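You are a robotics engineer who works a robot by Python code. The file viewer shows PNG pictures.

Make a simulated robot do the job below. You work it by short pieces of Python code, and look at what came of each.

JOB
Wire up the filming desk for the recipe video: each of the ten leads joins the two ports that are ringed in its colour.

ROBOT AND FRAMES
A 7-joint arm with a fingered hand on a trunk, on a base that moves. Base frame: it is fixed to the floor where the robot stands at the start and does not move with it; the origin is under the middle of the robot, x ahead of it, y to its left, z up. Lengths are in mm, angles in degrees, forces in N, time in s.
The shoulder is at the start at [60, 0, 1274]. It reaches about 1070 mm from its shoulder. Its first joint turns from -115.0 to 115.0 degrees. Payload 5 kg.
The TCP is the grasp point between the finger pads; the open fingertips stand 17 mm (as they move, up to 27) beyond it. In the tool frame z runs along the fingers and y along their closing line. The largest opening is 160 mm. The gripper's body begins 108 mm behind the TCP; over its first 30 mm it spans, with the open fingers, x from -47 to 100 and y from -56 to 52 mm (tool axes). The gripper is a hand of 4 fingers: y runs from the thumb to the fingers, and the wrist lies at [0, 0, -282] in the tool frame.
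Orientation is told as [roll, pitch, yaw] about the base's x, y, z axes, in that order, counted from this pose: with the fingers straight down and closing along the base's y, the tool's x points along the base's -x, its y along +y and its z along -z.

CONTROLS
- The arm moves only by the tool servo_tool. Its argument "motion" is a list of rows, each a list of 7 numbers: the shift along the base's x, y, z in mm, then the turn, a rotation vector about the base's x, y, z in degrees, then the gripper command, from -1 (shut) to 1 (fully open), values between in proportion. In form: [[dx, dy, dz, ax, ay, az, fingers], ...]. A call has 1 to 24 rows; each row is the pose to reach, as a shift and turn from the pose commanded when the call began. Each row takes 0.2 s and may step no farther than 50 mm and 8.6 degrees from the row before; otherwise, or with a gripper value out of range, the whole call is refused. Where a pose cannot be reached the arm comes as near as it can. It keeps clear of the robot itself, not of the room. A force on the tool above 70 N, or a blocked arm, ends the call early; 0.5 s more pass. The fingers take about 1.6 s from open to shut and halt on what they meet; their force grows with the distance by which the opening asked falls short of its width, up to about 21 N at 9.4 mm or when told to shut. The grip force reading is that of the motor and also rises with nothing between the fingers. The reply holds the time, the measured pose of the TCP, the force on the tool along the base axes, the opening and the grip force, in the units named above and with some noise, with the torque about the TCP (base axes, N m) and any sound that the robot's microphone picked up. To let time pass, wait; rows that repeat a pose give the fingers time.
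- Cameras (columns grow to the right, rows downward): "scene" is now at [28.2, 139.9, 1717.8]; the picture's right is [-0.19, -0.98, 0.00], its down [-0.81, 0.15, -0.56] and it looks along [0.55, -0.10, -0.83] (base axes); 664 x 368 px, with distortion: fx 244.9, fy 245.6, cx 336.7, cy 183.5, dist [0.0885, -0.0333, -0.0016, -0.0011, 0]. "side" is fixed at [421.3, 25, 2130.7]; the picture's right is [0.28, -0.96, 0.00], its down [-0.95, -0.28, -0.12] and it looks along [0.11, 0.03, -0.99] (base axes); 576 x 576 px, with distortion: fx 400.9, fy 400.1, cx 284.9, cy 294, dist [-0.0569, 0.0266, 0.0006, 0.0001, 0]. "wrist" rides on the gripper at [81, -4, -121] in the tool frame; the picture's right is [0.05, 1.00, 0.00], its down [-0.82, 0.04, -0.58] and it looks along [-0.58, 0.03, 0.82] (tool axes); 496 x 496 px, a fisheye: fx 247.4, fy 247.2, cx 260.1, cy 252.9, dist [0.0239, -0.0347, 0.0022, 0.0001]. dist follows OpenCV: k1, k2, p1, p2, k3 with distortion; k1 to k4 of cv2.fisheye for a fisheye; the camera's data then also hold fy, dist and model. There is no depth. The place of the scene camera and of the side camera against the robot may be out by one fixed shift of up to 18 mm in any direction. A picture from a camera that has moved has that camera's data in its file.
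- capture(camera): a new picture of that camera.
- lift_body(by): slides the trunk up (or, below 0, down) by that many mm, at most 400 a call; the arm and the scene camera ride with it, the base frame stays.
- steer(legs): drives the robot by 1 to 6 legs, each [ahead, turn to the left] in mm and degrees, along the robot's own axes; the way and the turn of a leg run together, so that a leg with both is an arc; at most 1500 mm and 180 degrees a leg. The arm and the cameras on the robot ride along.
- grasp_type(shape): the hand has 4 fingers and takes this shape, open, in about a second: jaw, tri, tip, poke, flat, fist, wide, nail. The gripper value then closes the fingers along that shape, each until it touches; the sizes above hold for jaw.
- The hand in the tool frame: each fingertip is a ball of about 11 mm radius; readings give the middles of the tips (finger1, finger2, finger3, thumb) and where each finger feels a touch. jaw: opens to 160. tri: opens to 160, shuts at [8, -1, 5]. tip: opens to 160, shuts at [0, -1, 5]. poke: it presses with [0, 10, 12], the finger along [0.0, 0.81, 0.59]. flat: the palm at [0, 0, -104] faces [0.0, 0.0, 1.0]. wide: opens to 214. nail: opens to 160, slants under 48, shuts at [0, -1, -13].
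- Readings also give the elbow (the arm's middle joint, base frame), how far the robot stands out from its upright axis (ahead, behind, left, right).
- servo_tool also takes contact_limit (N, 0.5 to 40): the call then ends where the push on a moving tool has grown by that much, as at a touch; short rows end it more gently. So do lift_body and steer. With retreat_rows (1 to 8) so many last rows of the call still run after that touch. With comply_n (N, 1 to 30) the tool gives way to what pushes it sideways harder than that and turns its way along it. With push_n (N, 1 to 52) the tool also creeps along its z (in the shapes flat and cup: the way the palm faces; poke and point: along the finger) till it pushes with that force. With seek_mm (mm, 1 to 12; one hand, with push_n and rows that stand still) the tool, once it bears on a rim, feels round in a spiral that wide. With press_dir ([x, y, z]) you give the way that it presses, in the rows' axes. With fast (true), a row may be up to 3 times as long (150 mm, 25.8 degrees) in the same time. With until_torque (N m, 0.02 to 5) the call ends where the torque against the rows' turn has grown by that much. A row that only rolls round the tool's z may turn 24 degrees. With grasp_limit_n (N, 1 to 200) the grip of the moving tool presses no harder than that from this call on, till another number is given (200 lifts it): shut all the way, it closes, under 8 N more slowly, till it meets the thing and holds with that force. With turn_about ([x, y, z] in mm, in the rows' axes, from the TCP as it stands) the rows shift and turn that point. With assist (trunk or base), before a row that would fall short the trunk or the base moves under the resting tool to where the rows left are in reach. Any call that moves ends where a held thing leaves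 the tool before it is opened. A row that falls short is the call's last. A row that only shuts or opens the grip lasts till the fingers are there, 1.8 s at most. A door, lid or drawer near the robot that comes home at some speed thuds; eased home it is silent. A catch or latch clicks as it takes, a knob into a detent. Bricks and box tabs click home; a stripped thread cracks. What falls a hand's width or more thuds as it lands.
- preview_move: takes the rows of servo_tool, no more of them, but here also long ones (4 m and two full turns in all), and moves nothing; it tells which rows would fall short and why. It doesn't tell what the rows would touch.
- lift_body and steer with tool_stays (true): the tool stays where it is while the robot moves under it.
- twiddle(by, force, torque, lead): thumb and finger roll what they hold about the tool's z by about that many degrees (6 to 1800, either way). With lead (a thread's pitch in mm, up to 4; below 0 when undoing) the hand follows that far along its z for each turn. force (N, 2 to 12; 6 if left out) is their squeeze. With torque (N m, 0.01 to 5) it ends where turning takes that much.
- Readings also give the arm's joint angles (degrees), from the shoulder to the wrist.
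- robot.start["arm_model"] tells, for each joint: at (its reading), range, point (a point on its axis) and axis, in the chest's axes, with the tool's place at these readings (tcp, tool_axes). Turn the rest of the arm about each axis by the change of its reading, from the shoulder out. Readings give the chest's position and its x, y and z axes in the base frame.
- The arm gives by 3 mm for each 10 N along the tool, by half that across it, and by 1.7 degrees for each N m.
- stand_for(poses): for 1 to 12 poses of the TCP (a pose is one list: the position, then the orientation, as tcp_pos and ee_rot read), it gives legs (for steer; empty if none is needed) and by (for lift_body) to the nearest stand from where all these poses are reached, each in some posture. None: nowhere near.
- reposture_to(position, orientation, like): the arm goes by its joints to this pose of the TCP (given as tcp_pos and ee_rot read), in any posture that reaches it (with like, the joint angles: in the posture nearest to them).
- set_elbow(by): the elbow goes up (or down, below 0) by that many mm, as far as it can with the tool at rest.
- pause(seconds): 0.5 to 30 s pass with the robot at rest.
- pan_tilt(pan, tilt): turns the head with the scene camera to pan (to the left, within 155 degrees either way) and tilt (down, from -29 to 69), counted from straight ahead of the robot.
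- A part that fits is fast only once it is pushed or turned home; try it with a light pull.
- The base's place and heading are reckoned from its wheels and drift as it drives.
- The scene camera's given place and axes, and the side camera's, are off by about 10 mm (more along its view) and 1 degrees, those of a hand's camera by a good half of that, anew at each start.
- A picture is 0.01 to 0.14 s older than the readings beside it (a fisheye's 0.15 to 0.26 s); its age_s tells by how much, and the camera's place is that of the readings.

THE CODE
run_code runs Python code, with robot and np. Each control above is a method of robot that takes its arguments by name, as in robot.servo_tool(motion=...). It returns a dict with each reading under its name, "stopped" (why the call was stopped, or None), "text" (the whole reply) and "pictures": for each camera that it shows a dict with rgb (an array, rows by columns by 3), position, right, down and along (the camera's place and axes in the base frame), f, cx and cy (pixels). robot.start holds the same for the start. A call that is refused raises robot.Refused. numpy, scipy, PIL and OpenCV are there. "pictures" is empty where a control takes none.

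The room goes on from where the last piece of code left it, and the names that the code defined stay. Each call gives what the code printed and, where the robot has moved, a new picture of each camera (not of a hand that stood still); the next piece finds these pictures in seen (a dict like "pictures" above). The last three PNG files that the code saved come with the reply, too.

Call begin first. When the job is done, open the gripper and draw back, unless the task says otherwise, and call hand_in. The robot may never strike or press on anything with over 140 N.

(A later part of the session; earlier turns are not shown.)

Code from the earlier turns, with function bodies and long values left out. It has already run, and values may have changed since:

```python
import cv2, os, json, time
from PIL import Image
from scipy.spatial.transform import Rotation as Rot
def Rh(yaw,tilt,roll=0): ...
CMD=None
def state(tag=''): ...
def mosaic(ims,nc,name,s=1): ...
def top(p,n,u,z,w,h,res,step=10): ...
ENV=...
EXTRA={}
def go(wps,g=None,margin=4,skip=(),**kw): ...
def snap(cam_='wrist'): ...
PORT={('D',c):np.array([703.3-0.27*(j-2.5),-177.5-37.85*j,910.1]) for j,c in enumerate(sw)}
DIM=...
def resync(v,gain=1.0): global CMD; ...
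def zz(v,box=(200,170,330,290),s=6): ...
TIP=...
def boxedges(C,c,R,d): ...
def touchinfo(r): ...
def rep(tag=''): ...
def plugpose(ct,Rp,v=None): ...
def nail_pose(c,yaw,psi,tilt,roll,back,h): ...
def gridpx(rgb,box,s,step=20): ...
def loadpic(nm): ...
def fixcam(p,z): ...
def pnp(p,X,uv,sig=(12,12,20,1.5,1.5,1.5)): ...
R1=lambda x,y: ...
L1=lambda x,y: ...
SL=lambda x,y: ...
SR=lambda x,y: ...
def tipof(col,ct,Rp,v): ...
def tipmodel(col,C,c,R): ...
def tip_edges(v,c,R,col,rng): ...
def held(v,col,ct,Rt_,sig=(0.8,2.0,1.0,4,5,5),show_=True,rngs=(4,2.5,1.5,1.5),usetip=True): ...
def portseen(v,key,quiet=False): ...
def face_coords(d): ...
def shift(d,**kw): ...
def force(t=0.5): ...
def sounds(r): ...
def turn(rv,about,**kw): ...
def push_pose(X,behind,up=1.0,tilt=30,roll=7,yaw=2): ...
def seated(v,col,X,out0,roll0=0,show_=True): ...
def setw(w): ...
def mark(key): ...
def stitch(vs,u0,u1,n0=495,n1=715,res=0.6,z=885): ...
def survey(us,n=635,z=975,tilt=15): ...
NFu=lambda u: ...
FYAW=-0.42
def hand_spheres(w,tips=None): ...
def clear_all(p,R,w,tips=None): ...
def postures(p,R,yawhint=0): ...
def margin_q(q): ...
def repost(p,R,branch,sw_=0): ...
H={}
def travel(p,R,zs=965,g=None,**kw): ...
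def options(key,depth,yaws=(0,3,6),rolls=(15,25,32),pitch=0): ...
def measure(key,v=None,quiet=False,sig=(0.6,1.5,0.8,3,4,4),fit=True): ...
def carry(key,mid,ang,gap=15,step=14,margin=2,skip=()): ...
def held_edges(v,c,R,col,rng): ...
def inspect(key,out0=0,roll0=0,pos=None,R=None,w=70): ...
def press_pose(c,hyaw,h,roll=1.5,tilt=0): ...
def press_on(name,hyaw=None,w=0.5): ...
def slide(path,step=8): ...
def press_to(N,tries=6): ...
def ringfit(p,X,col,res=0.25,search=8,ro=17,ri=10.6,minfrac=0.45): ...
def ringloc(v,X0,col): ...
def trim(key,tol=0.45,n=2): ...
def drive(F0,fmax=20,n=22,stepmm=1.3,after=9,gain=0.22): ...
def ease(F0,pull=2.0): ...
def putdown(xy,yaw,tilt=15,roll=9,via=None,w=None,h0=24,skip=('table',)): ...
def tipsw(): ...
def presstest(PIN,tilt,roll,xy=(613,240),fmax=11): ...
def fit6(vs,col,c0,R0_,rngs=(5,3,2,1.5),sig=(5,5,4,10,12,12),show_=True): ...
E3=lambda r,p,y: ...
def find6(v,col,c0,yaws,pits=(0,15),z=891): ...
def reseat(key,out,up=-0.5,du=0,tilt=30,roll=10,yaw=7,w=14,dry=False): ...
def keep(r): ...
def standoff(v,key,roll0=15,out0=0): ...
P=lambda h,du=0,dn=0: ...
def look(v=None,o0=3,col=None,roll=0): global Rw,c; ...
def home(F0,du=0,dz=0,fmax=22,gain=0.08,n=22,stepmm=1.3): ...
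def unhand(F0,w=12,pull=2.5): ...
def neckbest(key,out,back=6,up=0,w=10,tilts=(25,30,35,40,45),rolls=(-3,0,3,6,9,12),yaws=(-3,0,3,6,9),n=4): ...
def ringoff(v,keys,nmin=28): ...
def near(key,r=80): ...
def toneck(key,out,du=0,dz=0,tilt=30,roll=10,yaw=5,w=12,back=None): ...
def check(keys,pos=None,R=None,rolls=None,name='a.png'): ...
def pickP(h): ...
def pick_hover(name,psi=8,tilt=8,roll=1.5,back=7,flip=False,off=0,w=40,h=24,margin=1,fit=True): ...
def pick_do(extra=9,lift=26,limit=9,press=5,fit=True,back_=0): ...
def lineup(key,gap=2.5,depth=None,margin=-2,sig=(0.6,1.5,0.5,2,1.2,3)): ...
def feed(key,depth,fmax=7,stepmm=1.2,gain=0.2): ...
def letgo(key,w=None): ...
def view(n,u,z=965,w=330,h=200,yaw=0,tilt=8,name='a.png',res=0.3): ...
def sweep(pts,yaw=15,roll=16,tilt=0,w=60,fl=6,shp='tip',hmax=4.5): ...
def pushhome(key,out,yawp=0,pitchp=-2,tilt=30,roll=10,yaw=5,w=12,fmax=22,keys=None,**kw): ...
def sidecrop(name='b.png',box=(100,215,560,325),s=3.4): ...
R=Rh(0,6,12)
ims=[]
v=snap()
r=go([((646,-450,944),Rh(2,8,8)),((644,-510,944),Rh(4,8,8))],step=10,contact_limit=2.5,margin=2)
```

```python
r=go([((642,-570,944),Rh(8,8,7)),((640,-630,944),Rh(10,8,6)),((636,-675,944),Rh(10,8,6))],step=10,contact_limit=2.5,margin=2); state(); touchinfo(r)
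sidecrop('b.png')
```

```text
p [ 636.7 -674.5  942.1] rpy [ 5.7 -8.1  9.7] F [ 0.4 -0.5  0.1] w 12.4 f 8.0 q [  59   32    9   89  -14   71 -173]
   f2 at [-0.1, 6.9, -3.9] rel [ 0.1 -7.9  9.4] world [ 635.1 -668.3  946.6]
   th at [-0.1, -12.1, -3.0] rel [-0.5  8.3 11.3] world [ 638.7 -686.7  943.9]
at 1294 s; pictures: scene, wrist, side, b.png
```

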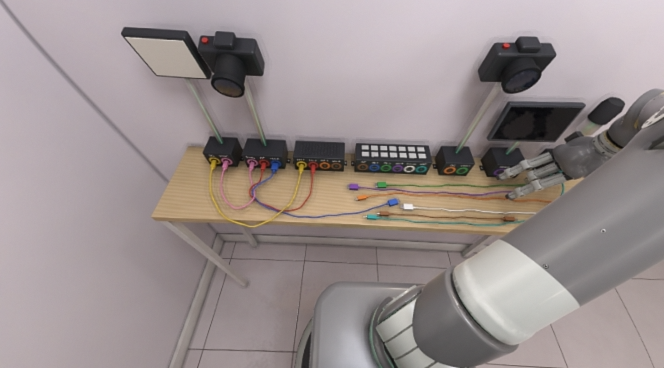

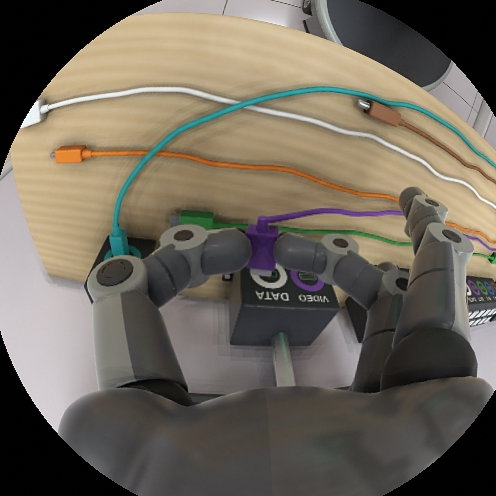

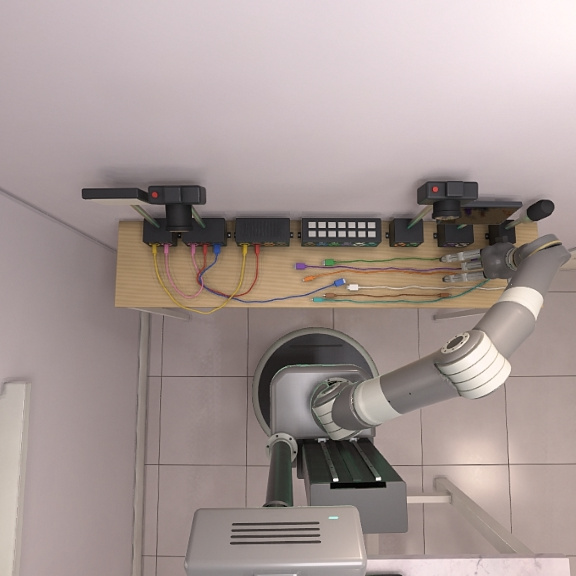

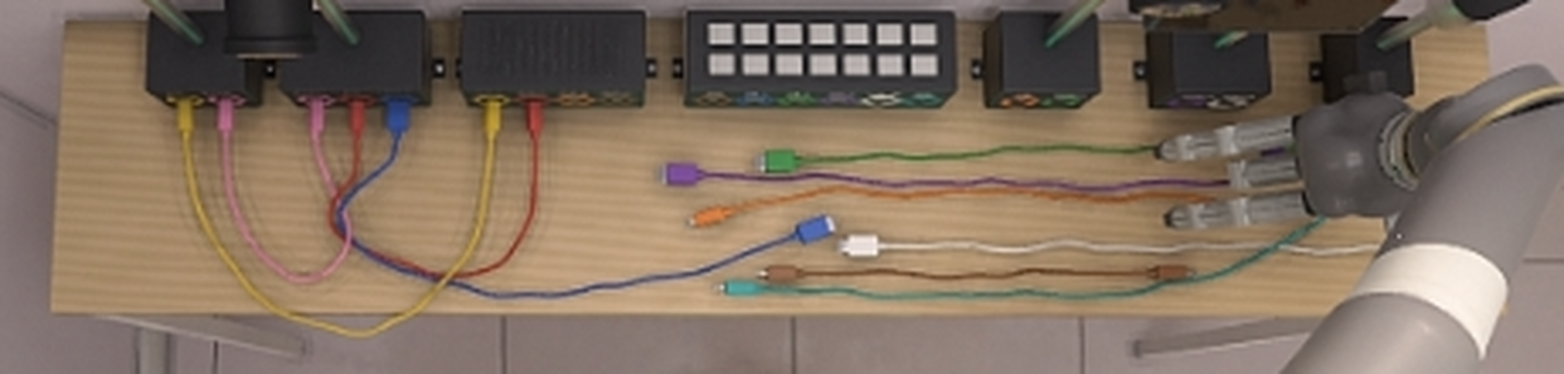

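```python
key=('F','purple')
v=snap(); resync(v,0.7)
H['ct'],H['Rp'],im0=held(v,'purple',H['ct'],H['Rp'],sig=(0.8,2,1,3,2,4))
options(key,5,yaws=(9,10,11,12),rolls=(0,),pitch=0)
options(key,5,yaws=(9,10,11,12),rolls=(0,),pitch=-4)
im=carry(key,[((636,-630,944),Rh(10,7,4))],dict(dyaw=11,dpitch=0,droll=0),gap=12,step=10)
mosaic([im0,im],2,'a.png')
```

```text
purple held: d [-0.7 -0.6 -1.9  4.9  2.5  0.4] n 60 18 med 0.33 rpy [ 7.3  0.4 11.7] pinch [-5.5 -0.2  8.6]
roll 0 yaw 9 [-2. -9.  8.] {('f3', 'E'): -5.5, ('f1', 'table'): 3.4, ('th', 'F'): 6.0, ('f3', 'table'): 11.7}
roll 0 yaw 10 [-2. -9.  9.] {('f3', 'E'): -3.9, ('f1', 'table'): 3.4, ('th', 'F'): 5.2, ('f3', 'table'): 11.7}
roll 0 yaw 11 [-2. -9. 10.] {('f3', 'E'): -2.2, ('f1', 'table'): 3.4, ('th', 'F'): 4.4, ('f3', 'table'): 11.7}
roll 0 yaw 12 [-2. -9. 11.] {('f3', 'E'): -0.6, ('f1', 'table'): 3.4, ('th', 'F'): 3.6, ('f3', 'table'): 11.7}
roll 0 yaw 9 [ -2. -13.   8.] {('f3', 'E'): -6.0, ('f1', 'table'): -0.3, ('th', 'F'): 7.1}
roll 0 yaw 10 [ -2. -13.   9.] {('f3', 'E'): -4.4, ('f1', 'table'): -0.3, ('th', 'F'): 6.3}
roll 0 yaw 11 [ -2. -13.  10.] {('f3', 'E'): -2.7, ('f1', 'table'): -0.3, ('th', 'F'): 5.5}
roll 0 yaw 12 [ -2. -13.  11.] {('f3', 'E'): -1.1, ('f1', 'table'): -0.3, ('th', 'F'): 4.7}
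pre p [ 663.2 -616.7  904.8] rpy [-1.6 -8.4  9.8] F [ 1.   0.4 -0.1] w 12.3 f 7.7 q [  55   28   13  102  -14   51 -156]
purple held: d [-0.  -0.2 -0.4  3.7 -0.4 -0.2] n 57 0 med 0.39 rpy [ 3.7 -0.3 10.3] pinch [-5.5 -0.   8.9]
ring [ 701.1 -612.9  909.4] Xr [ 700.6 -612.9  909.9] n 49
tip-port [-12.2  -0.5   0.3]
at 1297 s; pictures: scene, wrist, side, a.png
```

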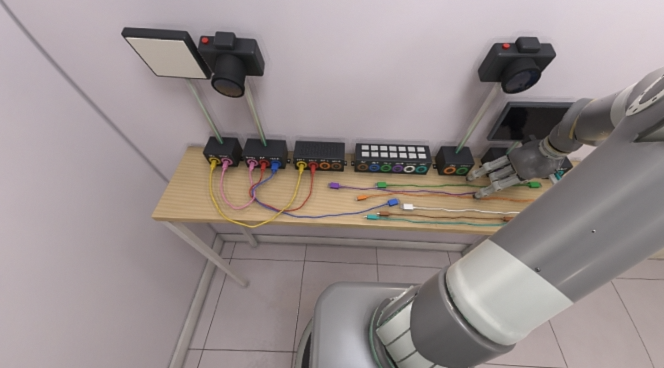

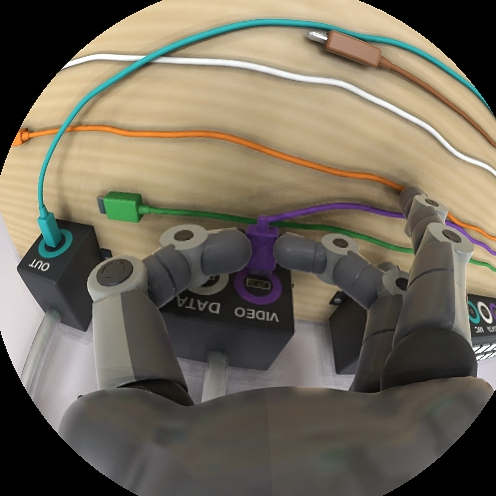

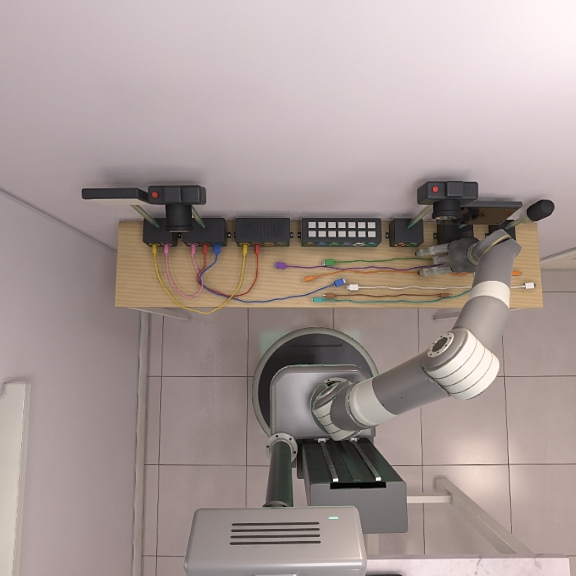

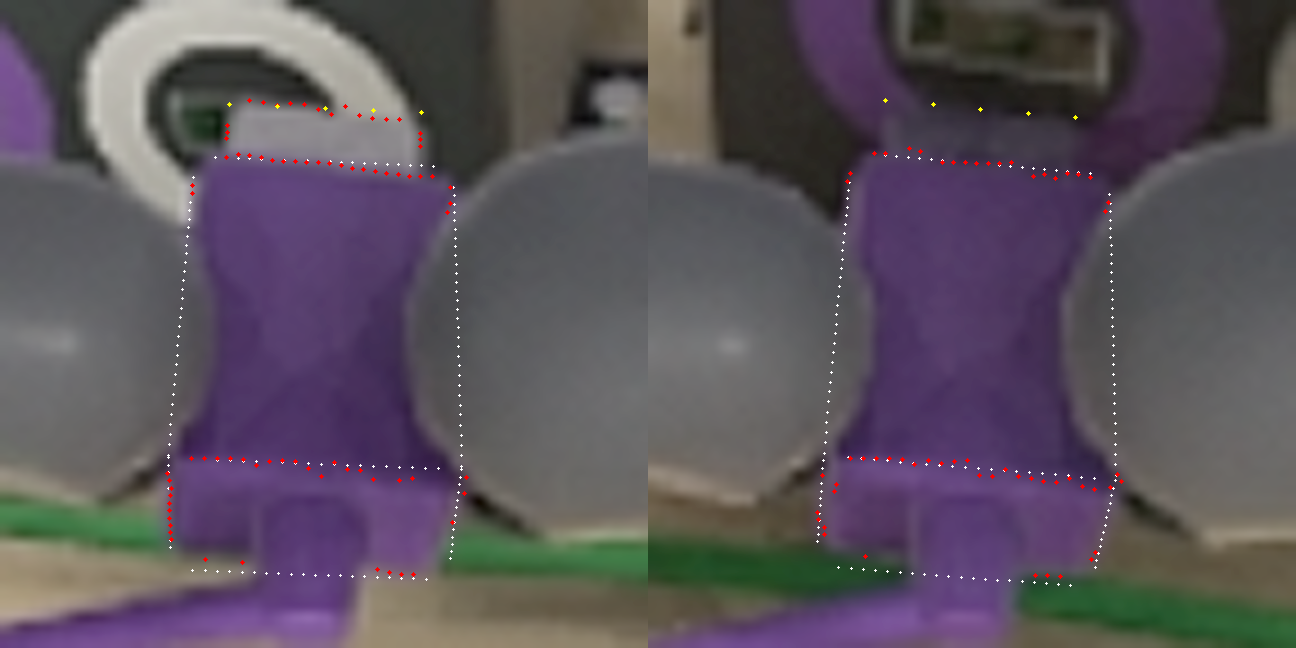

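```python
H['ang']=dict(dyaw=10,dpitch=0,droll=3)
ims=lineup(key,gap=3,depth=3,margin=-4); mosaic(ims,2,'a.png'); rep()
```

```text
purple held: d [ 0.2 -0.2 -0.   0.7  0.2  0.8] n 62 0 med 0.47 rpy [ 4.4 -0.1 11.1] pinch [-5.7  0.2  9. ]
ring [ 701.1 -612.9  909.4] Xr [ 700.6 -613.   909.8] n 46
tip-port [-12.1  -0.1   0.3]
at depth 3 [-3. -8.  8.] {('f3', 'E'): -2.6, ('f1', 'table'): 1.3, ('th', 'F'): 8.0, ('f3', 'table'): 9.4}
purple held: d [-0.3  0.3 -0.2 -0.5 -1.9 -0.4] n 55 0 med 0.28 rpy [ 2.7 -1.9  9.4] pinch [-5.3 -0.1  9.1]
ring [ 701.1 -613.1  909.4] Xr [ 700.9 -613.1  909.6] n 36
tip-port [-4.3 -1.   1.8]
purple held: d [-0.  -0.2 -0.1 -0.5 -0.9  0.5] n 61 0 med 0.23 rpy [ 2.2 -2.8  9.9] pinch [-5.3  0.1  9.2]
ring [ 701.1 -613.1  909.4] Xr [ 700.3 -613.2  910.1] n 36
tip-port [-4.  -0.6  1.8]
 p [ 671.2 -616.7  906.1] rpy [-2.7 -8.3  8.6] F [-1.9 -2.   4.9] w 12.3 f 7.3 q [  53   28   12  102  -14   49 -152]
   tips [[29.6, 95.5, 4.2], [-0.2, 14.8, -13.3], [-29.9, 93.8, 4.1], [0.4, -20.4, -14.3]]
   f2 at [-1.8, 6.9, -4.2] rel [-1.6 -7.9  9.1] world [ 671.3 -609.5  910.2]
   th at [0.7, -12.0, -2.8] rel [ 0.3  8.4 11.5] world [ 671.8 -628.6  909.3]
at 1300 s; pictures: scene, wrist, side, a.png
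```

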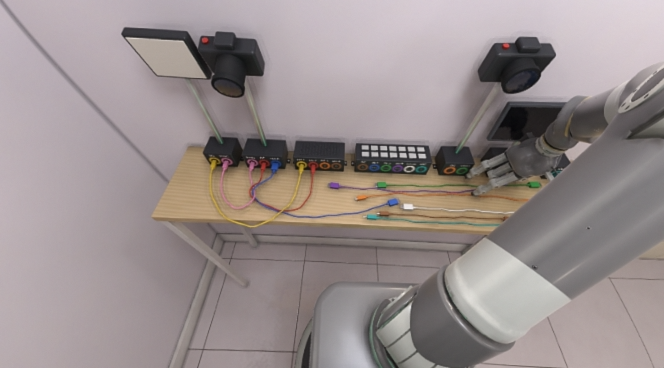

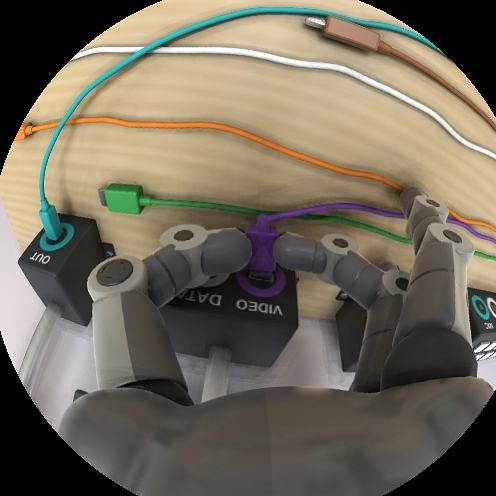

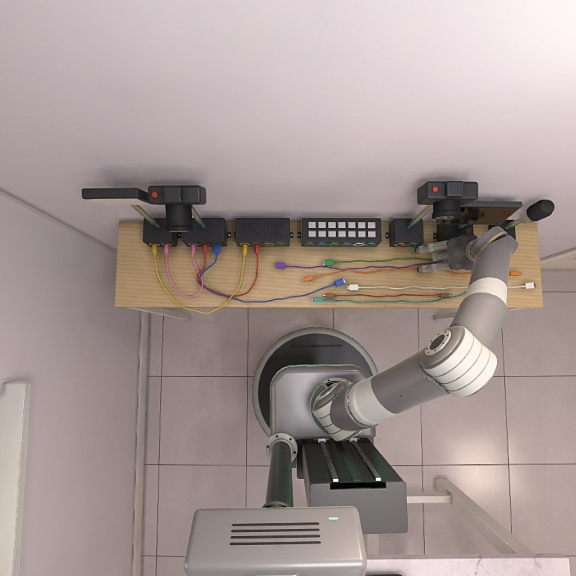

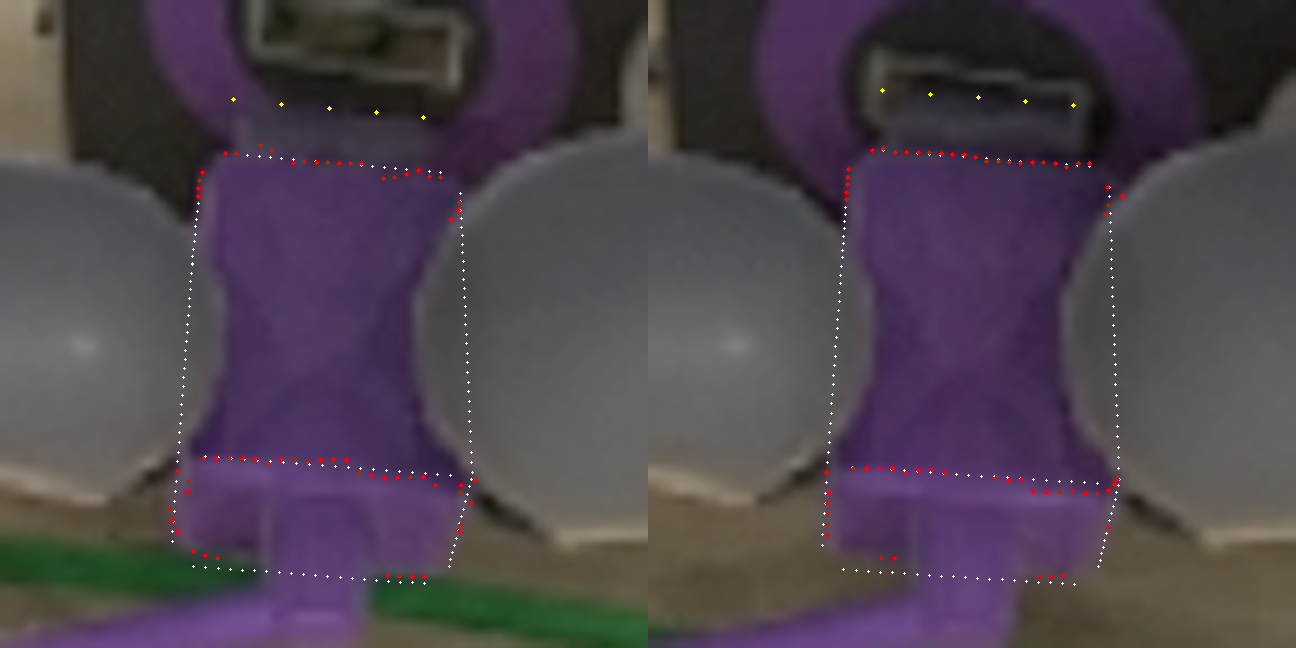

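```python
shift([-2,0,2.5]); print(force().round(1))
v,X,e,im=measure(key,sig=(0.6,1.5,0.5,2,1.2,3)); resync(v,0.5)
R=Rh(10,6,0); print('plug rpy would be',Rot.from_matrix(R@H['Rp']).as_euler('xyz',degrees=True).round(1))
a=Rot.from_matrix(R@H['Rp']).as_euler('xyz',degrees=True); H['ang']=dict(dyaw=a[2]-FYAW,dpitch=a[1],droll=a[0])
ims=lineup(key,gap=3,depth=3,margin=-4); mosaic(ims,2,'a.png'); rep(); print(force().round(1))
```

```text
[ 0.  -0.9  2.7]
purple held: d [ 0.   0.  -0.2  0.1 -0.2 -0.2] n 63 0 med 0.34 rpy [ 2.3 -3.2  9.3] pinch [-5.3  0.1  9.4]
ring [ 701.1 -612.7  907.6] Xr [ 700.1 -612.8  908.5] n 36
tip-port [-5.  -0.2  3. ]
plug rpy would be [ 5.4 -0.7 11.3]
purple held: d [ 0.1 -0.1 -0.1  0.1 -0.1  0.2] n 61 0 med 0.3 rpy [ 2.4 -3.3  9.5] pinch [-5.4  0.1  9.5]
ring [ 701.1 -612.7  907.6] Xr [ 700.1 -612.8  908.4] n 38
tip-port [-4.9 -0.1  2.9]
at depth 3 [-0. -6. 10.] {('f3', 'E'): 1.1, ('th', 'F'): 5.0, ('f1', 'table'): 6.1, ('f3', 'table'): 11.6}
purple held: d [-0.1 -0.1  0.2 -0.2 -2.2  0.8] n 47 0 med 0.26 rpy [ 4.6 -2.9 11.9] pinch [-5.3  0.3  9.3]
ring [ 701.1 -613.3  910.9] Xr [ 701.6 -613.2  910.4] n 42
tip-port [-2.4  0.1 -0.1]
 p [ 672.4 -617.2  905.6] rpy [-0.6 -6.   9.6] F [-0.8  0.1  0.3] w 12.3 f 7.5 q [  52   30   12   99  -17   55 -155]
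   tips [[29.4, 95.6, 3.5], [-0.2, 14.8, -13.3], [-29.9, 93.8, 4.1], [0.4, -20.4, -14.3]]
   f2 at [-1.1, 7.5, -2.5] rel [-0.9 -7.3 10.8] world [ 672.  -609.6  908.1]
   th at [0.4, -12.4, -1.8] rel [ 0.   8.  12.5] world [ 673.9 -629.5  907.5]
[-1.1  0.5 -0.1]
at 1303 s; pictures: scene, wrist, side, a.png
```

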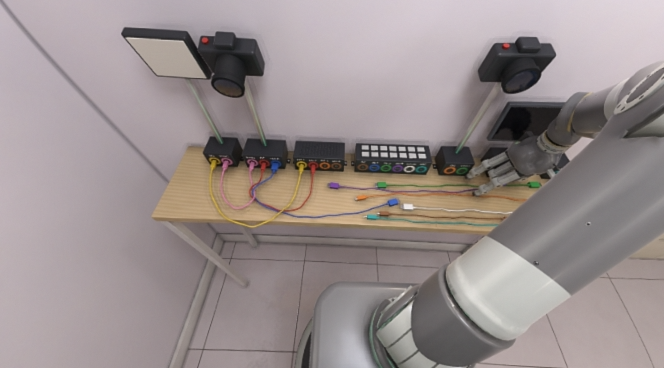

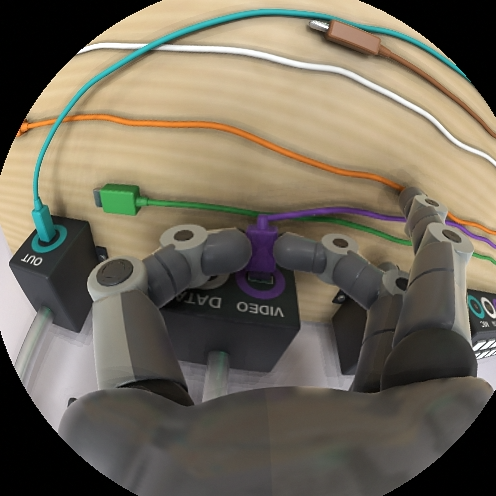

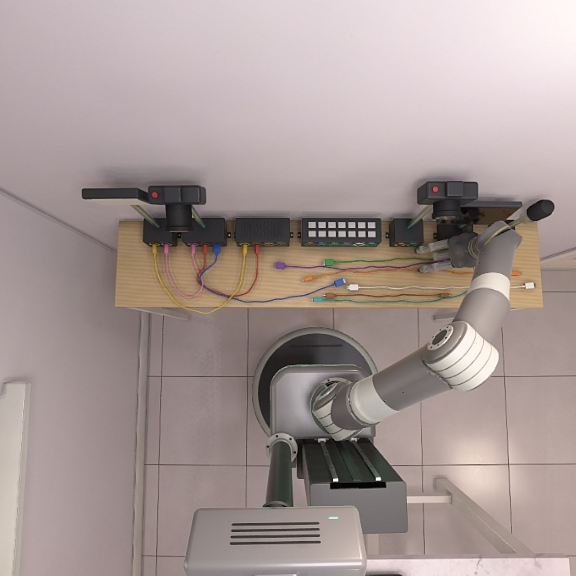

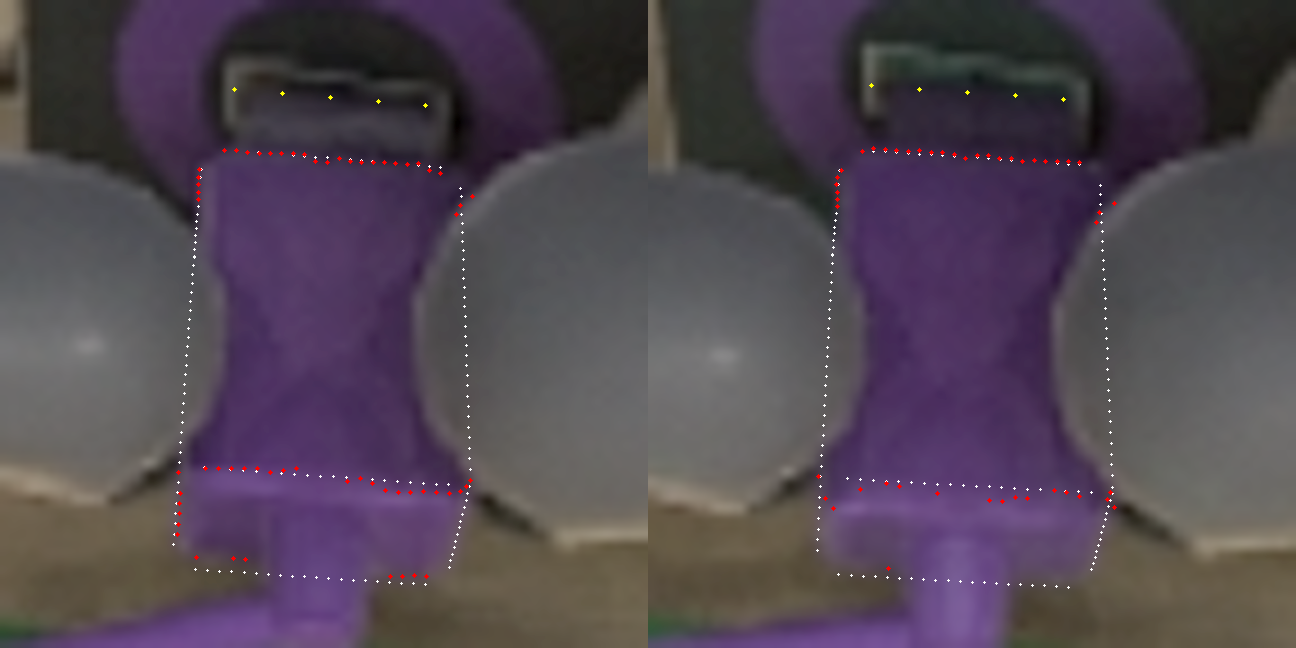

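```python
im=feed(key,5,fmax=6); mosaic([im,cv2.resize(zz(H['v'],(210,195,310,295),4),(648,648))],2,'a.png'); rep()
```

```text
-1.9:(-1.4,0.5,0.8) -0.6:(-1.1,0.7,0.4) 0.2:(-2.2,0.2,0.1) 2.2:(-0.4,0.6,0.2) 2.7:(-1.8,0.5,0.4) 3.8:(-2.1,1.0,-0.2)23T 4.3:(-3.7,0.9,0.1)23T 4.8:(-5.1,2.8,0.3)23T 6.0:(-5.3,0.7,-0.5)23T
purple held: d [-0.2  0.3  0.3  0.7  1.3 -1.2] n 20 0 med 0.34 rpy [ 5.5 -1.5 11.7] pinch [-5.3  1.   8. ]
ring [ 701.1 -613.2  911.7] Xr [ 703.8 -612.6  908.9] n 29
tip-port [ 6.2  0.6 -0.9]
 p [ 681.8 -617.4  905.2] rpy [-0.5 -5.9 10.7] F [-6.7  1.1 -0.3] w 11.1 f 8.4 q [  52   31   12   97  -17   56 -155]
   tips [[30.0, 94.1, 5.3], [0.7, 15.2, -11.3], [-29.2, 95.4, 4.0], [0.0, -18.6, -14.4]]
   f2 at [0.7, 8.3, -2.4] rel [ 0.  -6.9  8.9] world [ 679.3 -609.4  907.4]
   f3 at [-39.2, 93.9, 4.0] rel [-10.   -1.5   0. ] world [ 703.1 -517.9  904.4]
   th at [4.5, -11.3, -1.5] rel [ 4.5  7.3 12.9] world [ 679.3 -629.4  906.3]
at 1313 s; pictures: scene, wrist, side, a.png
```

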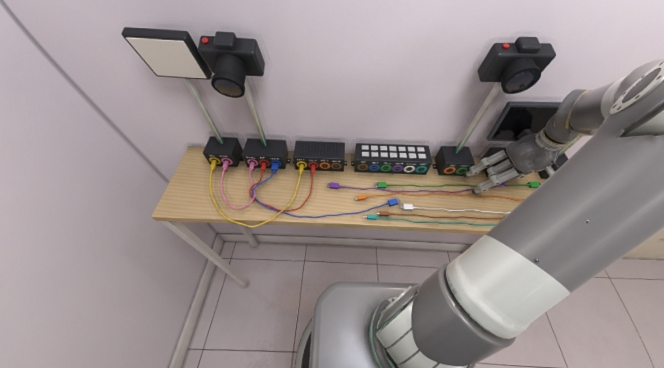

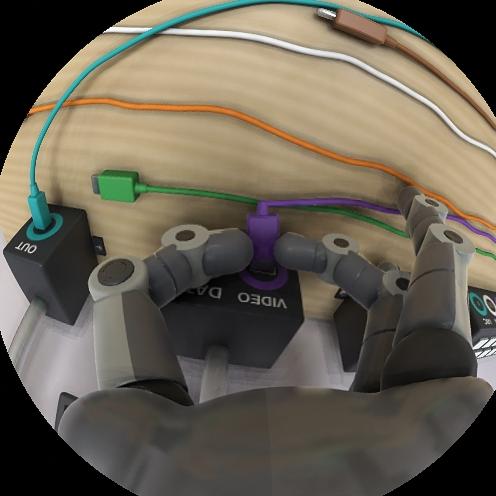

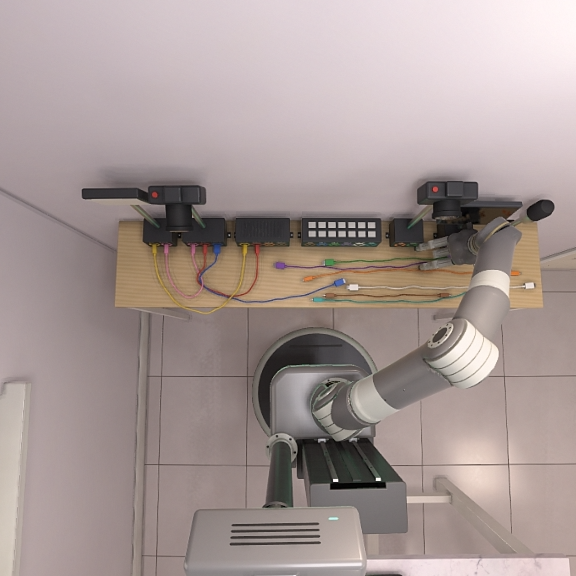

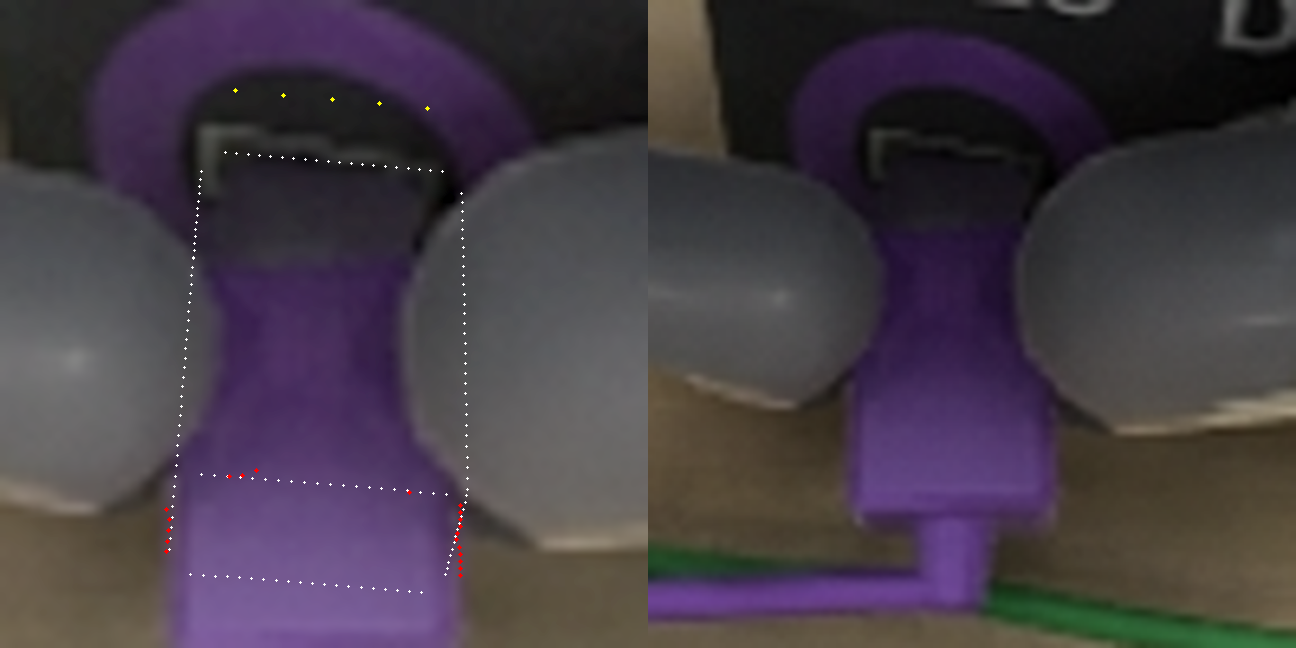

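```python
v=H['v']; X=PORT[key]+[0,0.4,0]
best=[]
for pit in (-10,-20,-30,-40):
    R_=E3(5,pit,11); tip=X+[-1,0,0]; c_=tip-R_@[23,0,0]
    c,R,ims=fit6([v],'purple',c_,R_,rngs=(4,3,2,1.5,1.5),sig=(3,2,3,6,6,4)); best.append(ims[0]); print('tip',face_coords(c+R@[23,0,0]-X).round(1),'pinch',(R.T@(v['tcp']+v['R']@((v['tips'][1]+v['tips'][3])/2+[0,1,0])-c)).round(1))
mosaic(best,4,'a.png',0.8)
```

```text
purple at [ 678.5 -618.   905.5] h 25.0 rpy [ -2.5 -10.4  17.7] n 52 med 0.33
tip [-1.1  2.  -0.1] pinch [ 3.5 -1.1 11.4]
purple at [ 680.4 -617.6  902.8] h 22.3 rpy [  7.1 -16.2  15.4] n 38 med 0.18
tip [ 0.6  1.4 -0.4] pinch [ 3.6  1.4 14.1]
purple at [ 682.3 -617.4  900. ] h 19.5 rpy [  9.5 -28.6  15.3] n 32 med 0.59
tip [0.7 1.  1.3] pinch [ 6.2  2.7 16.2]
purple at [ 681.9 -617.7  897.2] h 16.7 rpy [ 10.4 -38.8  15.9] n 26 med 0.8
tip [-2.   0.3  1.9] pinch [11.2  3.2 16.7]
at 1313 s; pictures: a.png
```

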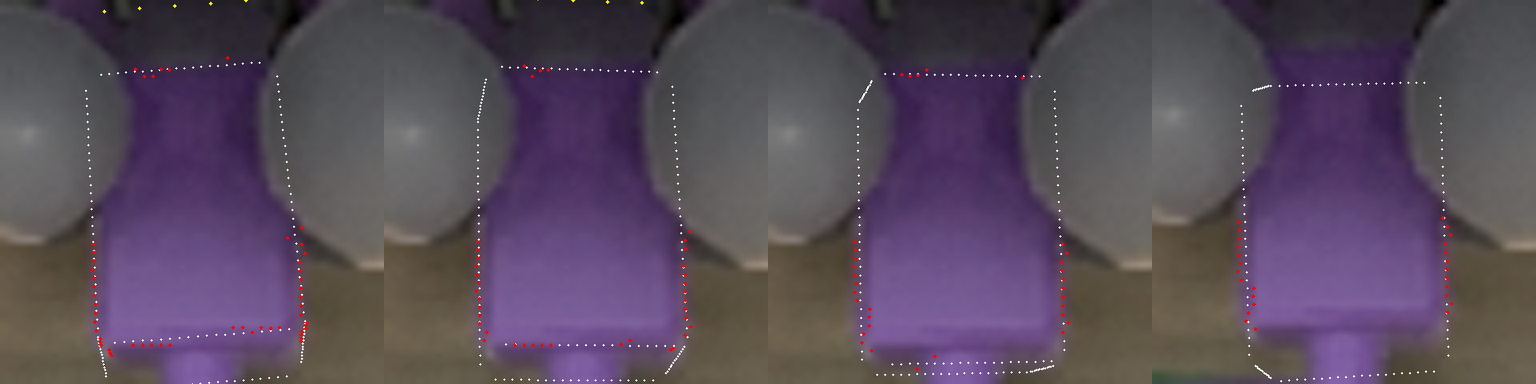

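```python
shift([-6,0,0],step=2); print(force().round(1)); v=snap(); rep()
Image.fromarray(top(v,650,-615,882.7,160,110,0.15,10)).save('b.png')
mosaic([zz(v,(210,185,320,295),7)],1,'a.png')
```

```text
[-0.3  0.1 -0. ]
 p [ 678.8 -616.5  904.3] rpy [-0.4 -5.9  9.9] F [ 0.1  0.1 -0.1] w 10.0 f 8.2 q [  52   31   12   98  -17   56 -154]
   tips [[30.0, 94.1, 5.3], [0.3, 13.5, -13.0], [-29.8, 94.9, 4.6], [-0.4, -19.6, -13.8]]
   f2 at [0.5, 6.7, -3.0] rel [ 0.2 -6.8 10. ] world [ 676.8 -610.   907.2]
   th at [1.6, -11.4, -1.6] rel [ 2.   8.2 12.2] world [ 679.  -628.   905.8]
at 1316 s; pictures: scene, wrist, side, b.png, a.png
```

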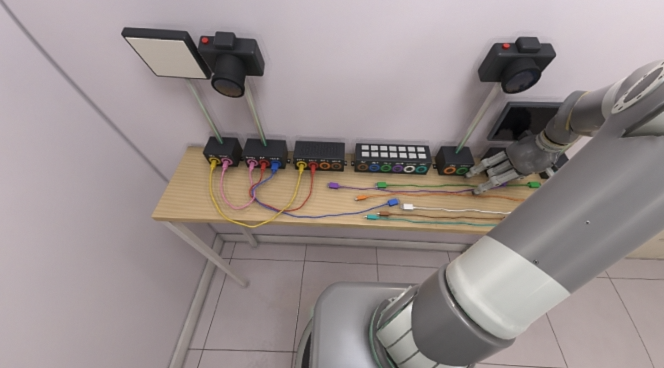

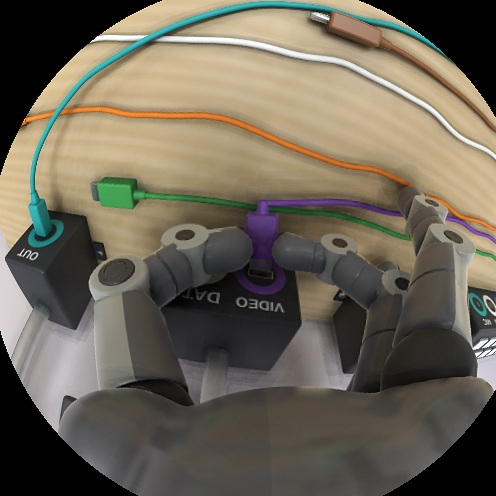

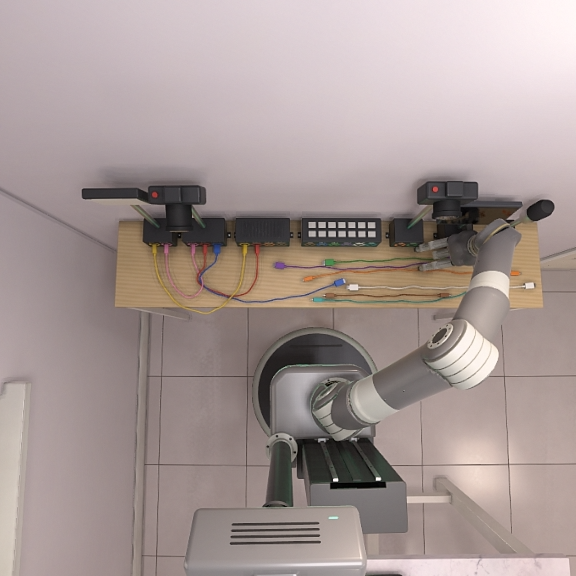

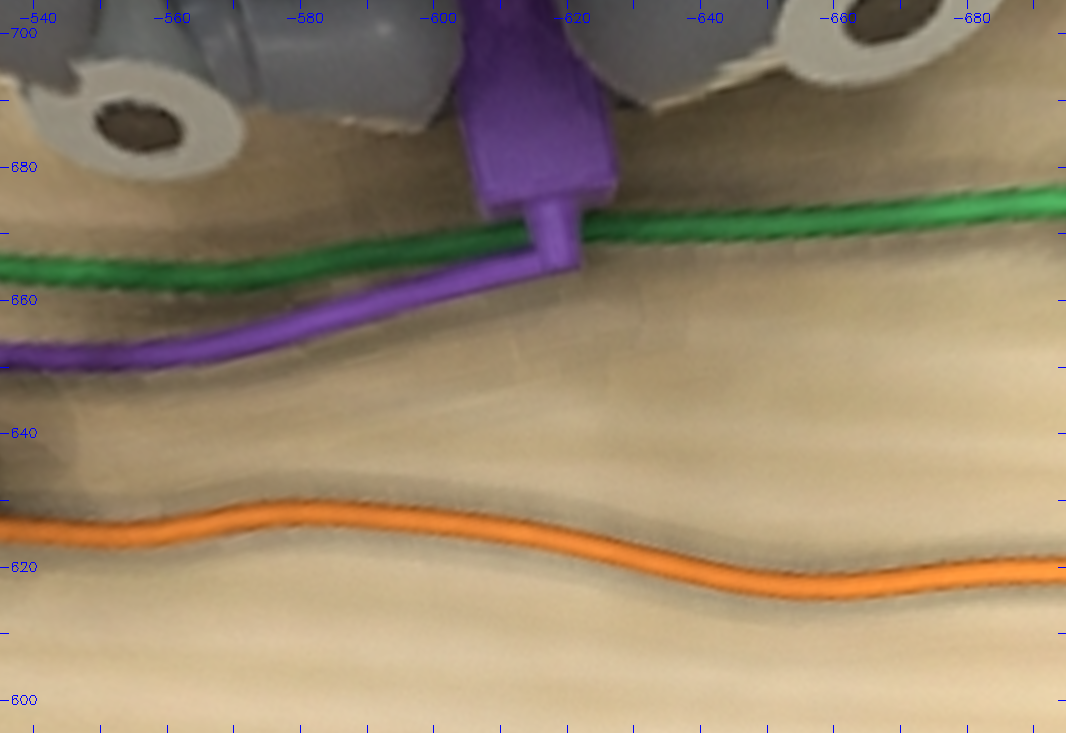

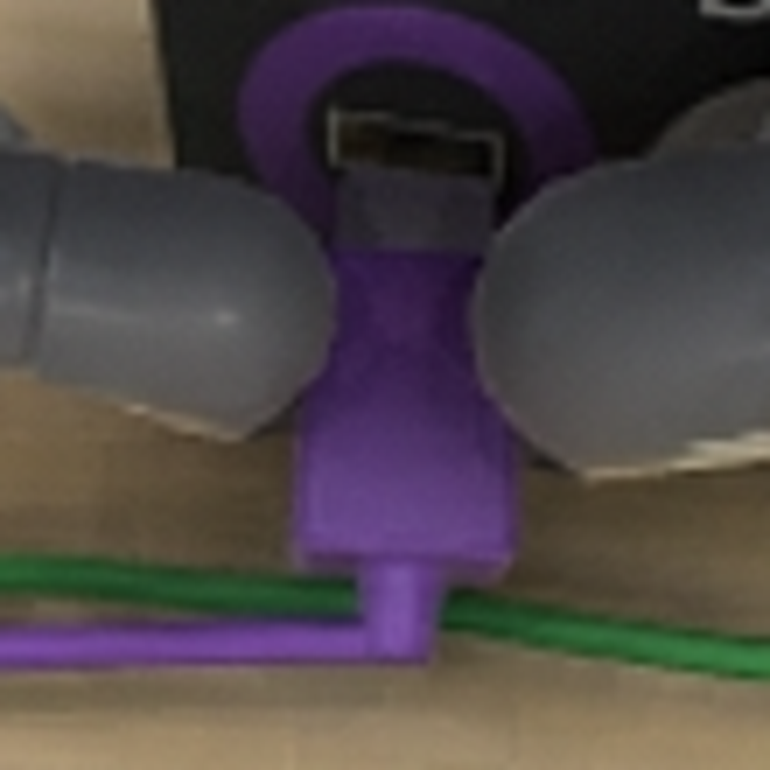

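```python
go([((670,-622,907),Rh(10,6,3)),((668,-645,907),Rh(6,5,7))],step=5,astep=2,margin=1); print(force().round(1)); v=snap(); resync(v,0.7); rep()
m=v['tcp']+v['R']@((v['tips'][1]+v['tips'][3])/2+[0,1,0]); ims=[]
for pit in (-12,-22,-32):
    R_=E3(10,pit,8); c_=m-R_@[2,0,12]
    c,R,im=fit6([v],'purple',c_,R_,rngs=(4,3,2,1.5,1.5),sig=(4,2,3,6,6,4)); ims+=im; print('pinch',(R.T@(m-c)).round(1))
mosaic(ims+[cv2.resize(zz(v,(210,185,320,295),5),ims[0].shape[:2])],4,'a.png',0.8)
Image.fromarray(top(v,650,-645,882.7,160,110,0.15,10)).save('b.png')
```

```text
[-0.3 -0.2 -0.4]
 p [ 670.2 -645.3  907.6] rpy [ 6.7 -4.7  6. ] F [-0.   0.  -0.6] w 9.4 f 8.0 q [  55   36   12   88  -18   68 -161]
   tips [[30.0, 94.1, 5.3], [0.3, 16.6, -11.1], [-29.8, 94.9, 4.6], [-0.3, -19.5, -14.3]]
   f2 at [0.6, 9.1, -1.7] rel [ 0.3 -7.5  9.4] world [ 668.4 -636.6  910.3]
   th at [2.8, -11.7, -1.5] rel [ 3.1  7.8 12.8] world [ 668.6 -657.3  907.5]
purple at [ 668.4 -646.1  908.2] h 27.7 rpy [ 7.6 10.6 11.6] n 65 med 0.2
pinch [-2.6  0.  11.7]
purple at [ 668.7 -646.1  909.2] h 28.7 rpy [ 13.9 -21.2   7.3] n 45 med 0.09
pinch [ 3.3  1.  10.4]
purple at [ 668.4 -646.1  909. ] h 28.5 rpy [ 15.2 -28.7   6.1] n 51 med 0.22
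pinch [5.  1.1 9.9]
at 1318 s; pictures: scene, wrist, side, a.png, b.png
```

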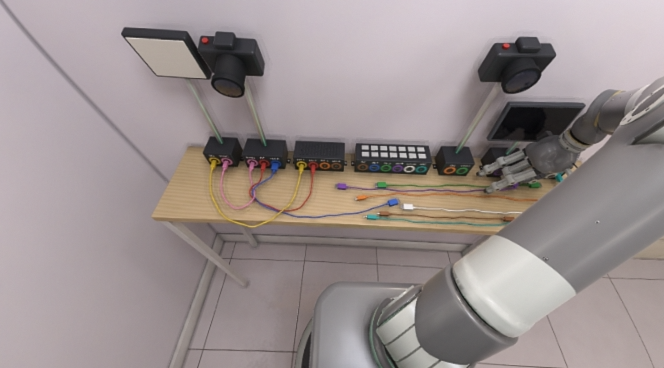

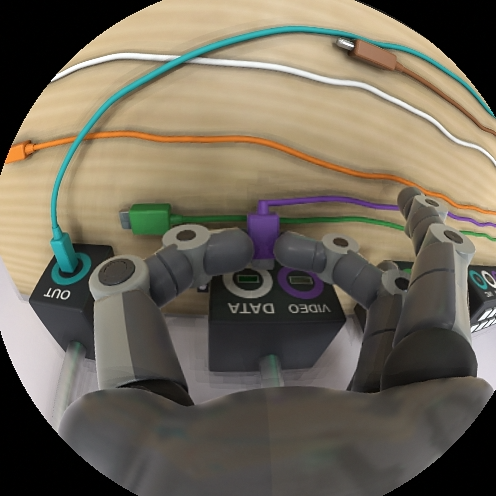

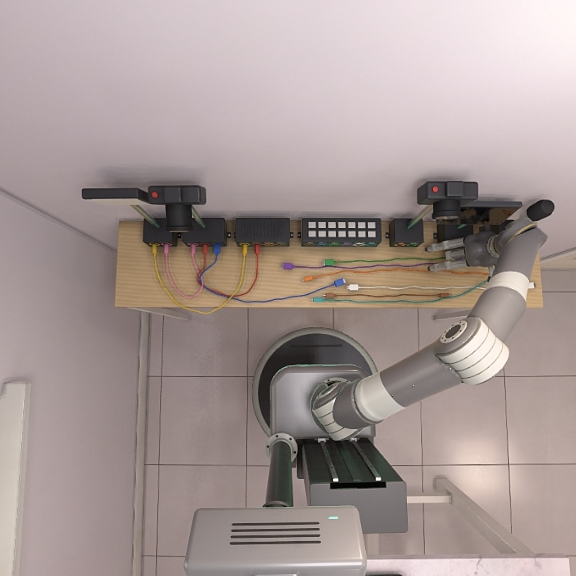

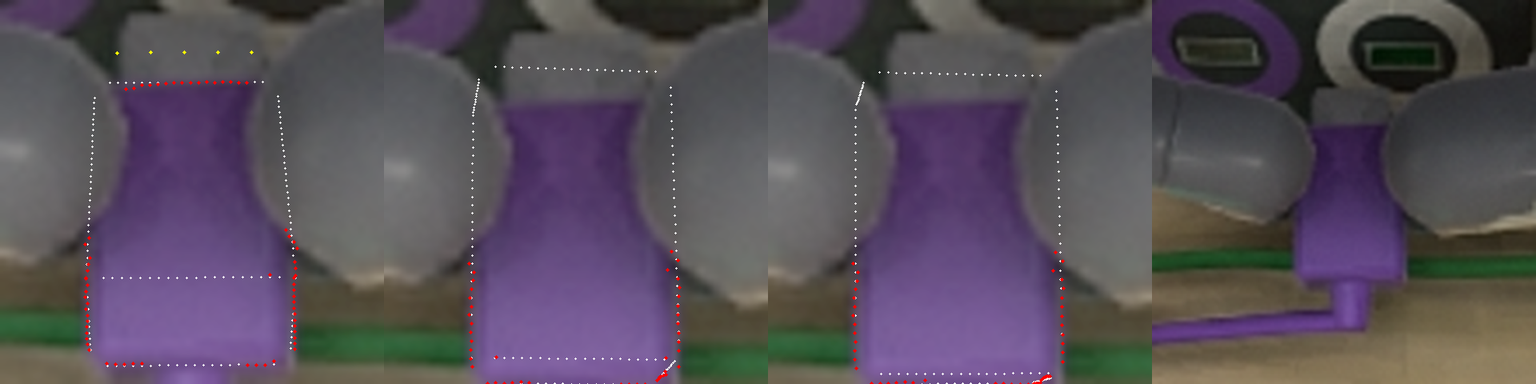

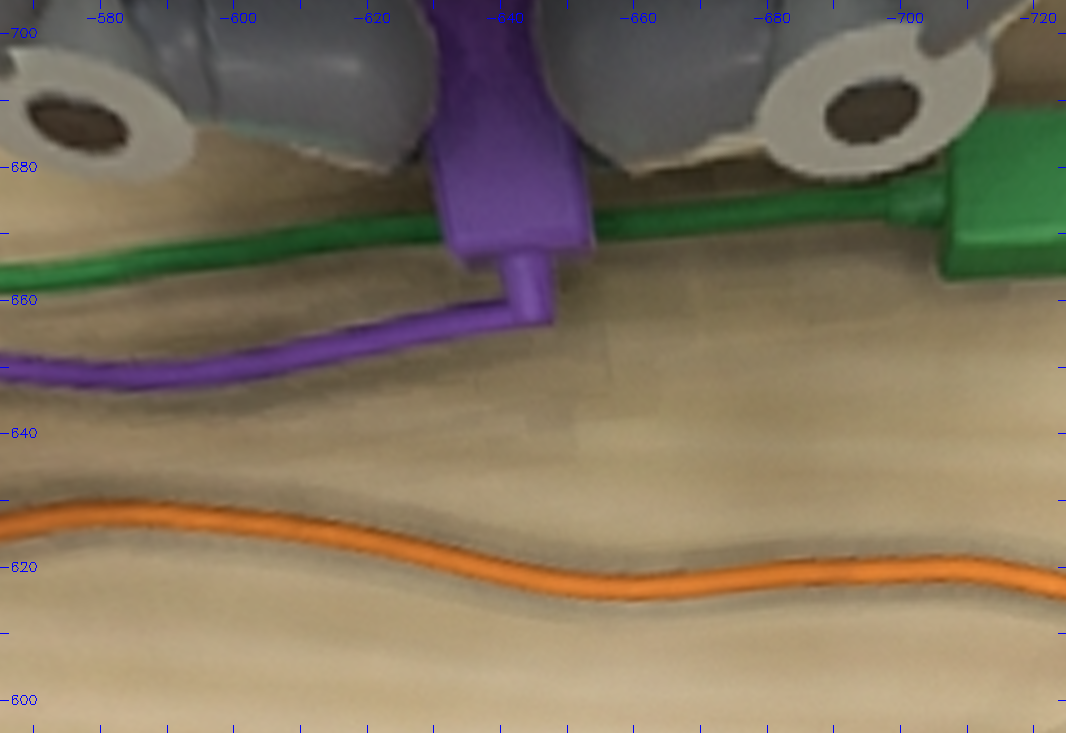

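```python
p0=CMD[0].copy(); R=Rh(5,4,8)
pt=p0+[11.5,0,0]; print(clear_all(pt+[0,0,-12],R,10), clear_all(pt+[0,0,-10],R,26))
go([(pt,R)],step=4,astep=2,margin=None,contact_limit=2,quiet=True); state()
r=go([(pt+[0,0,-11.5],R)],step=1.5,margin=None,contact_limit=1.5,quiet=True); rep(); v1=snap()
Image.fromarray(top(v1,660,-645,882.7,120,90,0.15,10)).save('b.png'); mosaic([zz(v1,(210,185,320,295),6)],1,'a.png')
```

```text
{('f3', 'F'): 4.3, ('th', 'F'): 6.3, ('wrist', 'mon'): 8.8, ('f1', 'table'): 10.6, ('palm', 'mon'): 11.1} {('f3', 'E'): -4.9, ('th', 'F'): 6.5, ('wrist', 'mon'): 9.0, ('palm', 'mon'): 11.1}
 p [ 679.8 -646.3  909.1] rpy [ 7.8 -4.3  5.3] F [-1.   0.2  1.1] w 10.3 f 7.1 q [  54   38   12   86  -18   71 -160]
 p [ 678.9 -646.   902.2] rpy [ 7.7 -4.2  4.9] F [0.8 0.5 0.4] w 10.7 f 7.9 q [  54   38   12   86  -18   70 -160]
   tips [[30.0, 94.1, 5.3], [-0.1, 15.0, -11.9], [-29.8, 94.9, 4.6], [-0.3, -19.5, -14.3]]
   f2 at [0.0, 8.0, -2.9] rel [ 0.1 -7.   9. ] world [ 678.  -638.5  906.1]
   th at [1.0, -10.7, -1.4] rel [ 1.3  8.8 12.9] world [ 678.9 -656.8  902.1]
at 1322 s; pictures: scene, wrist, side, b.png, a.png
```

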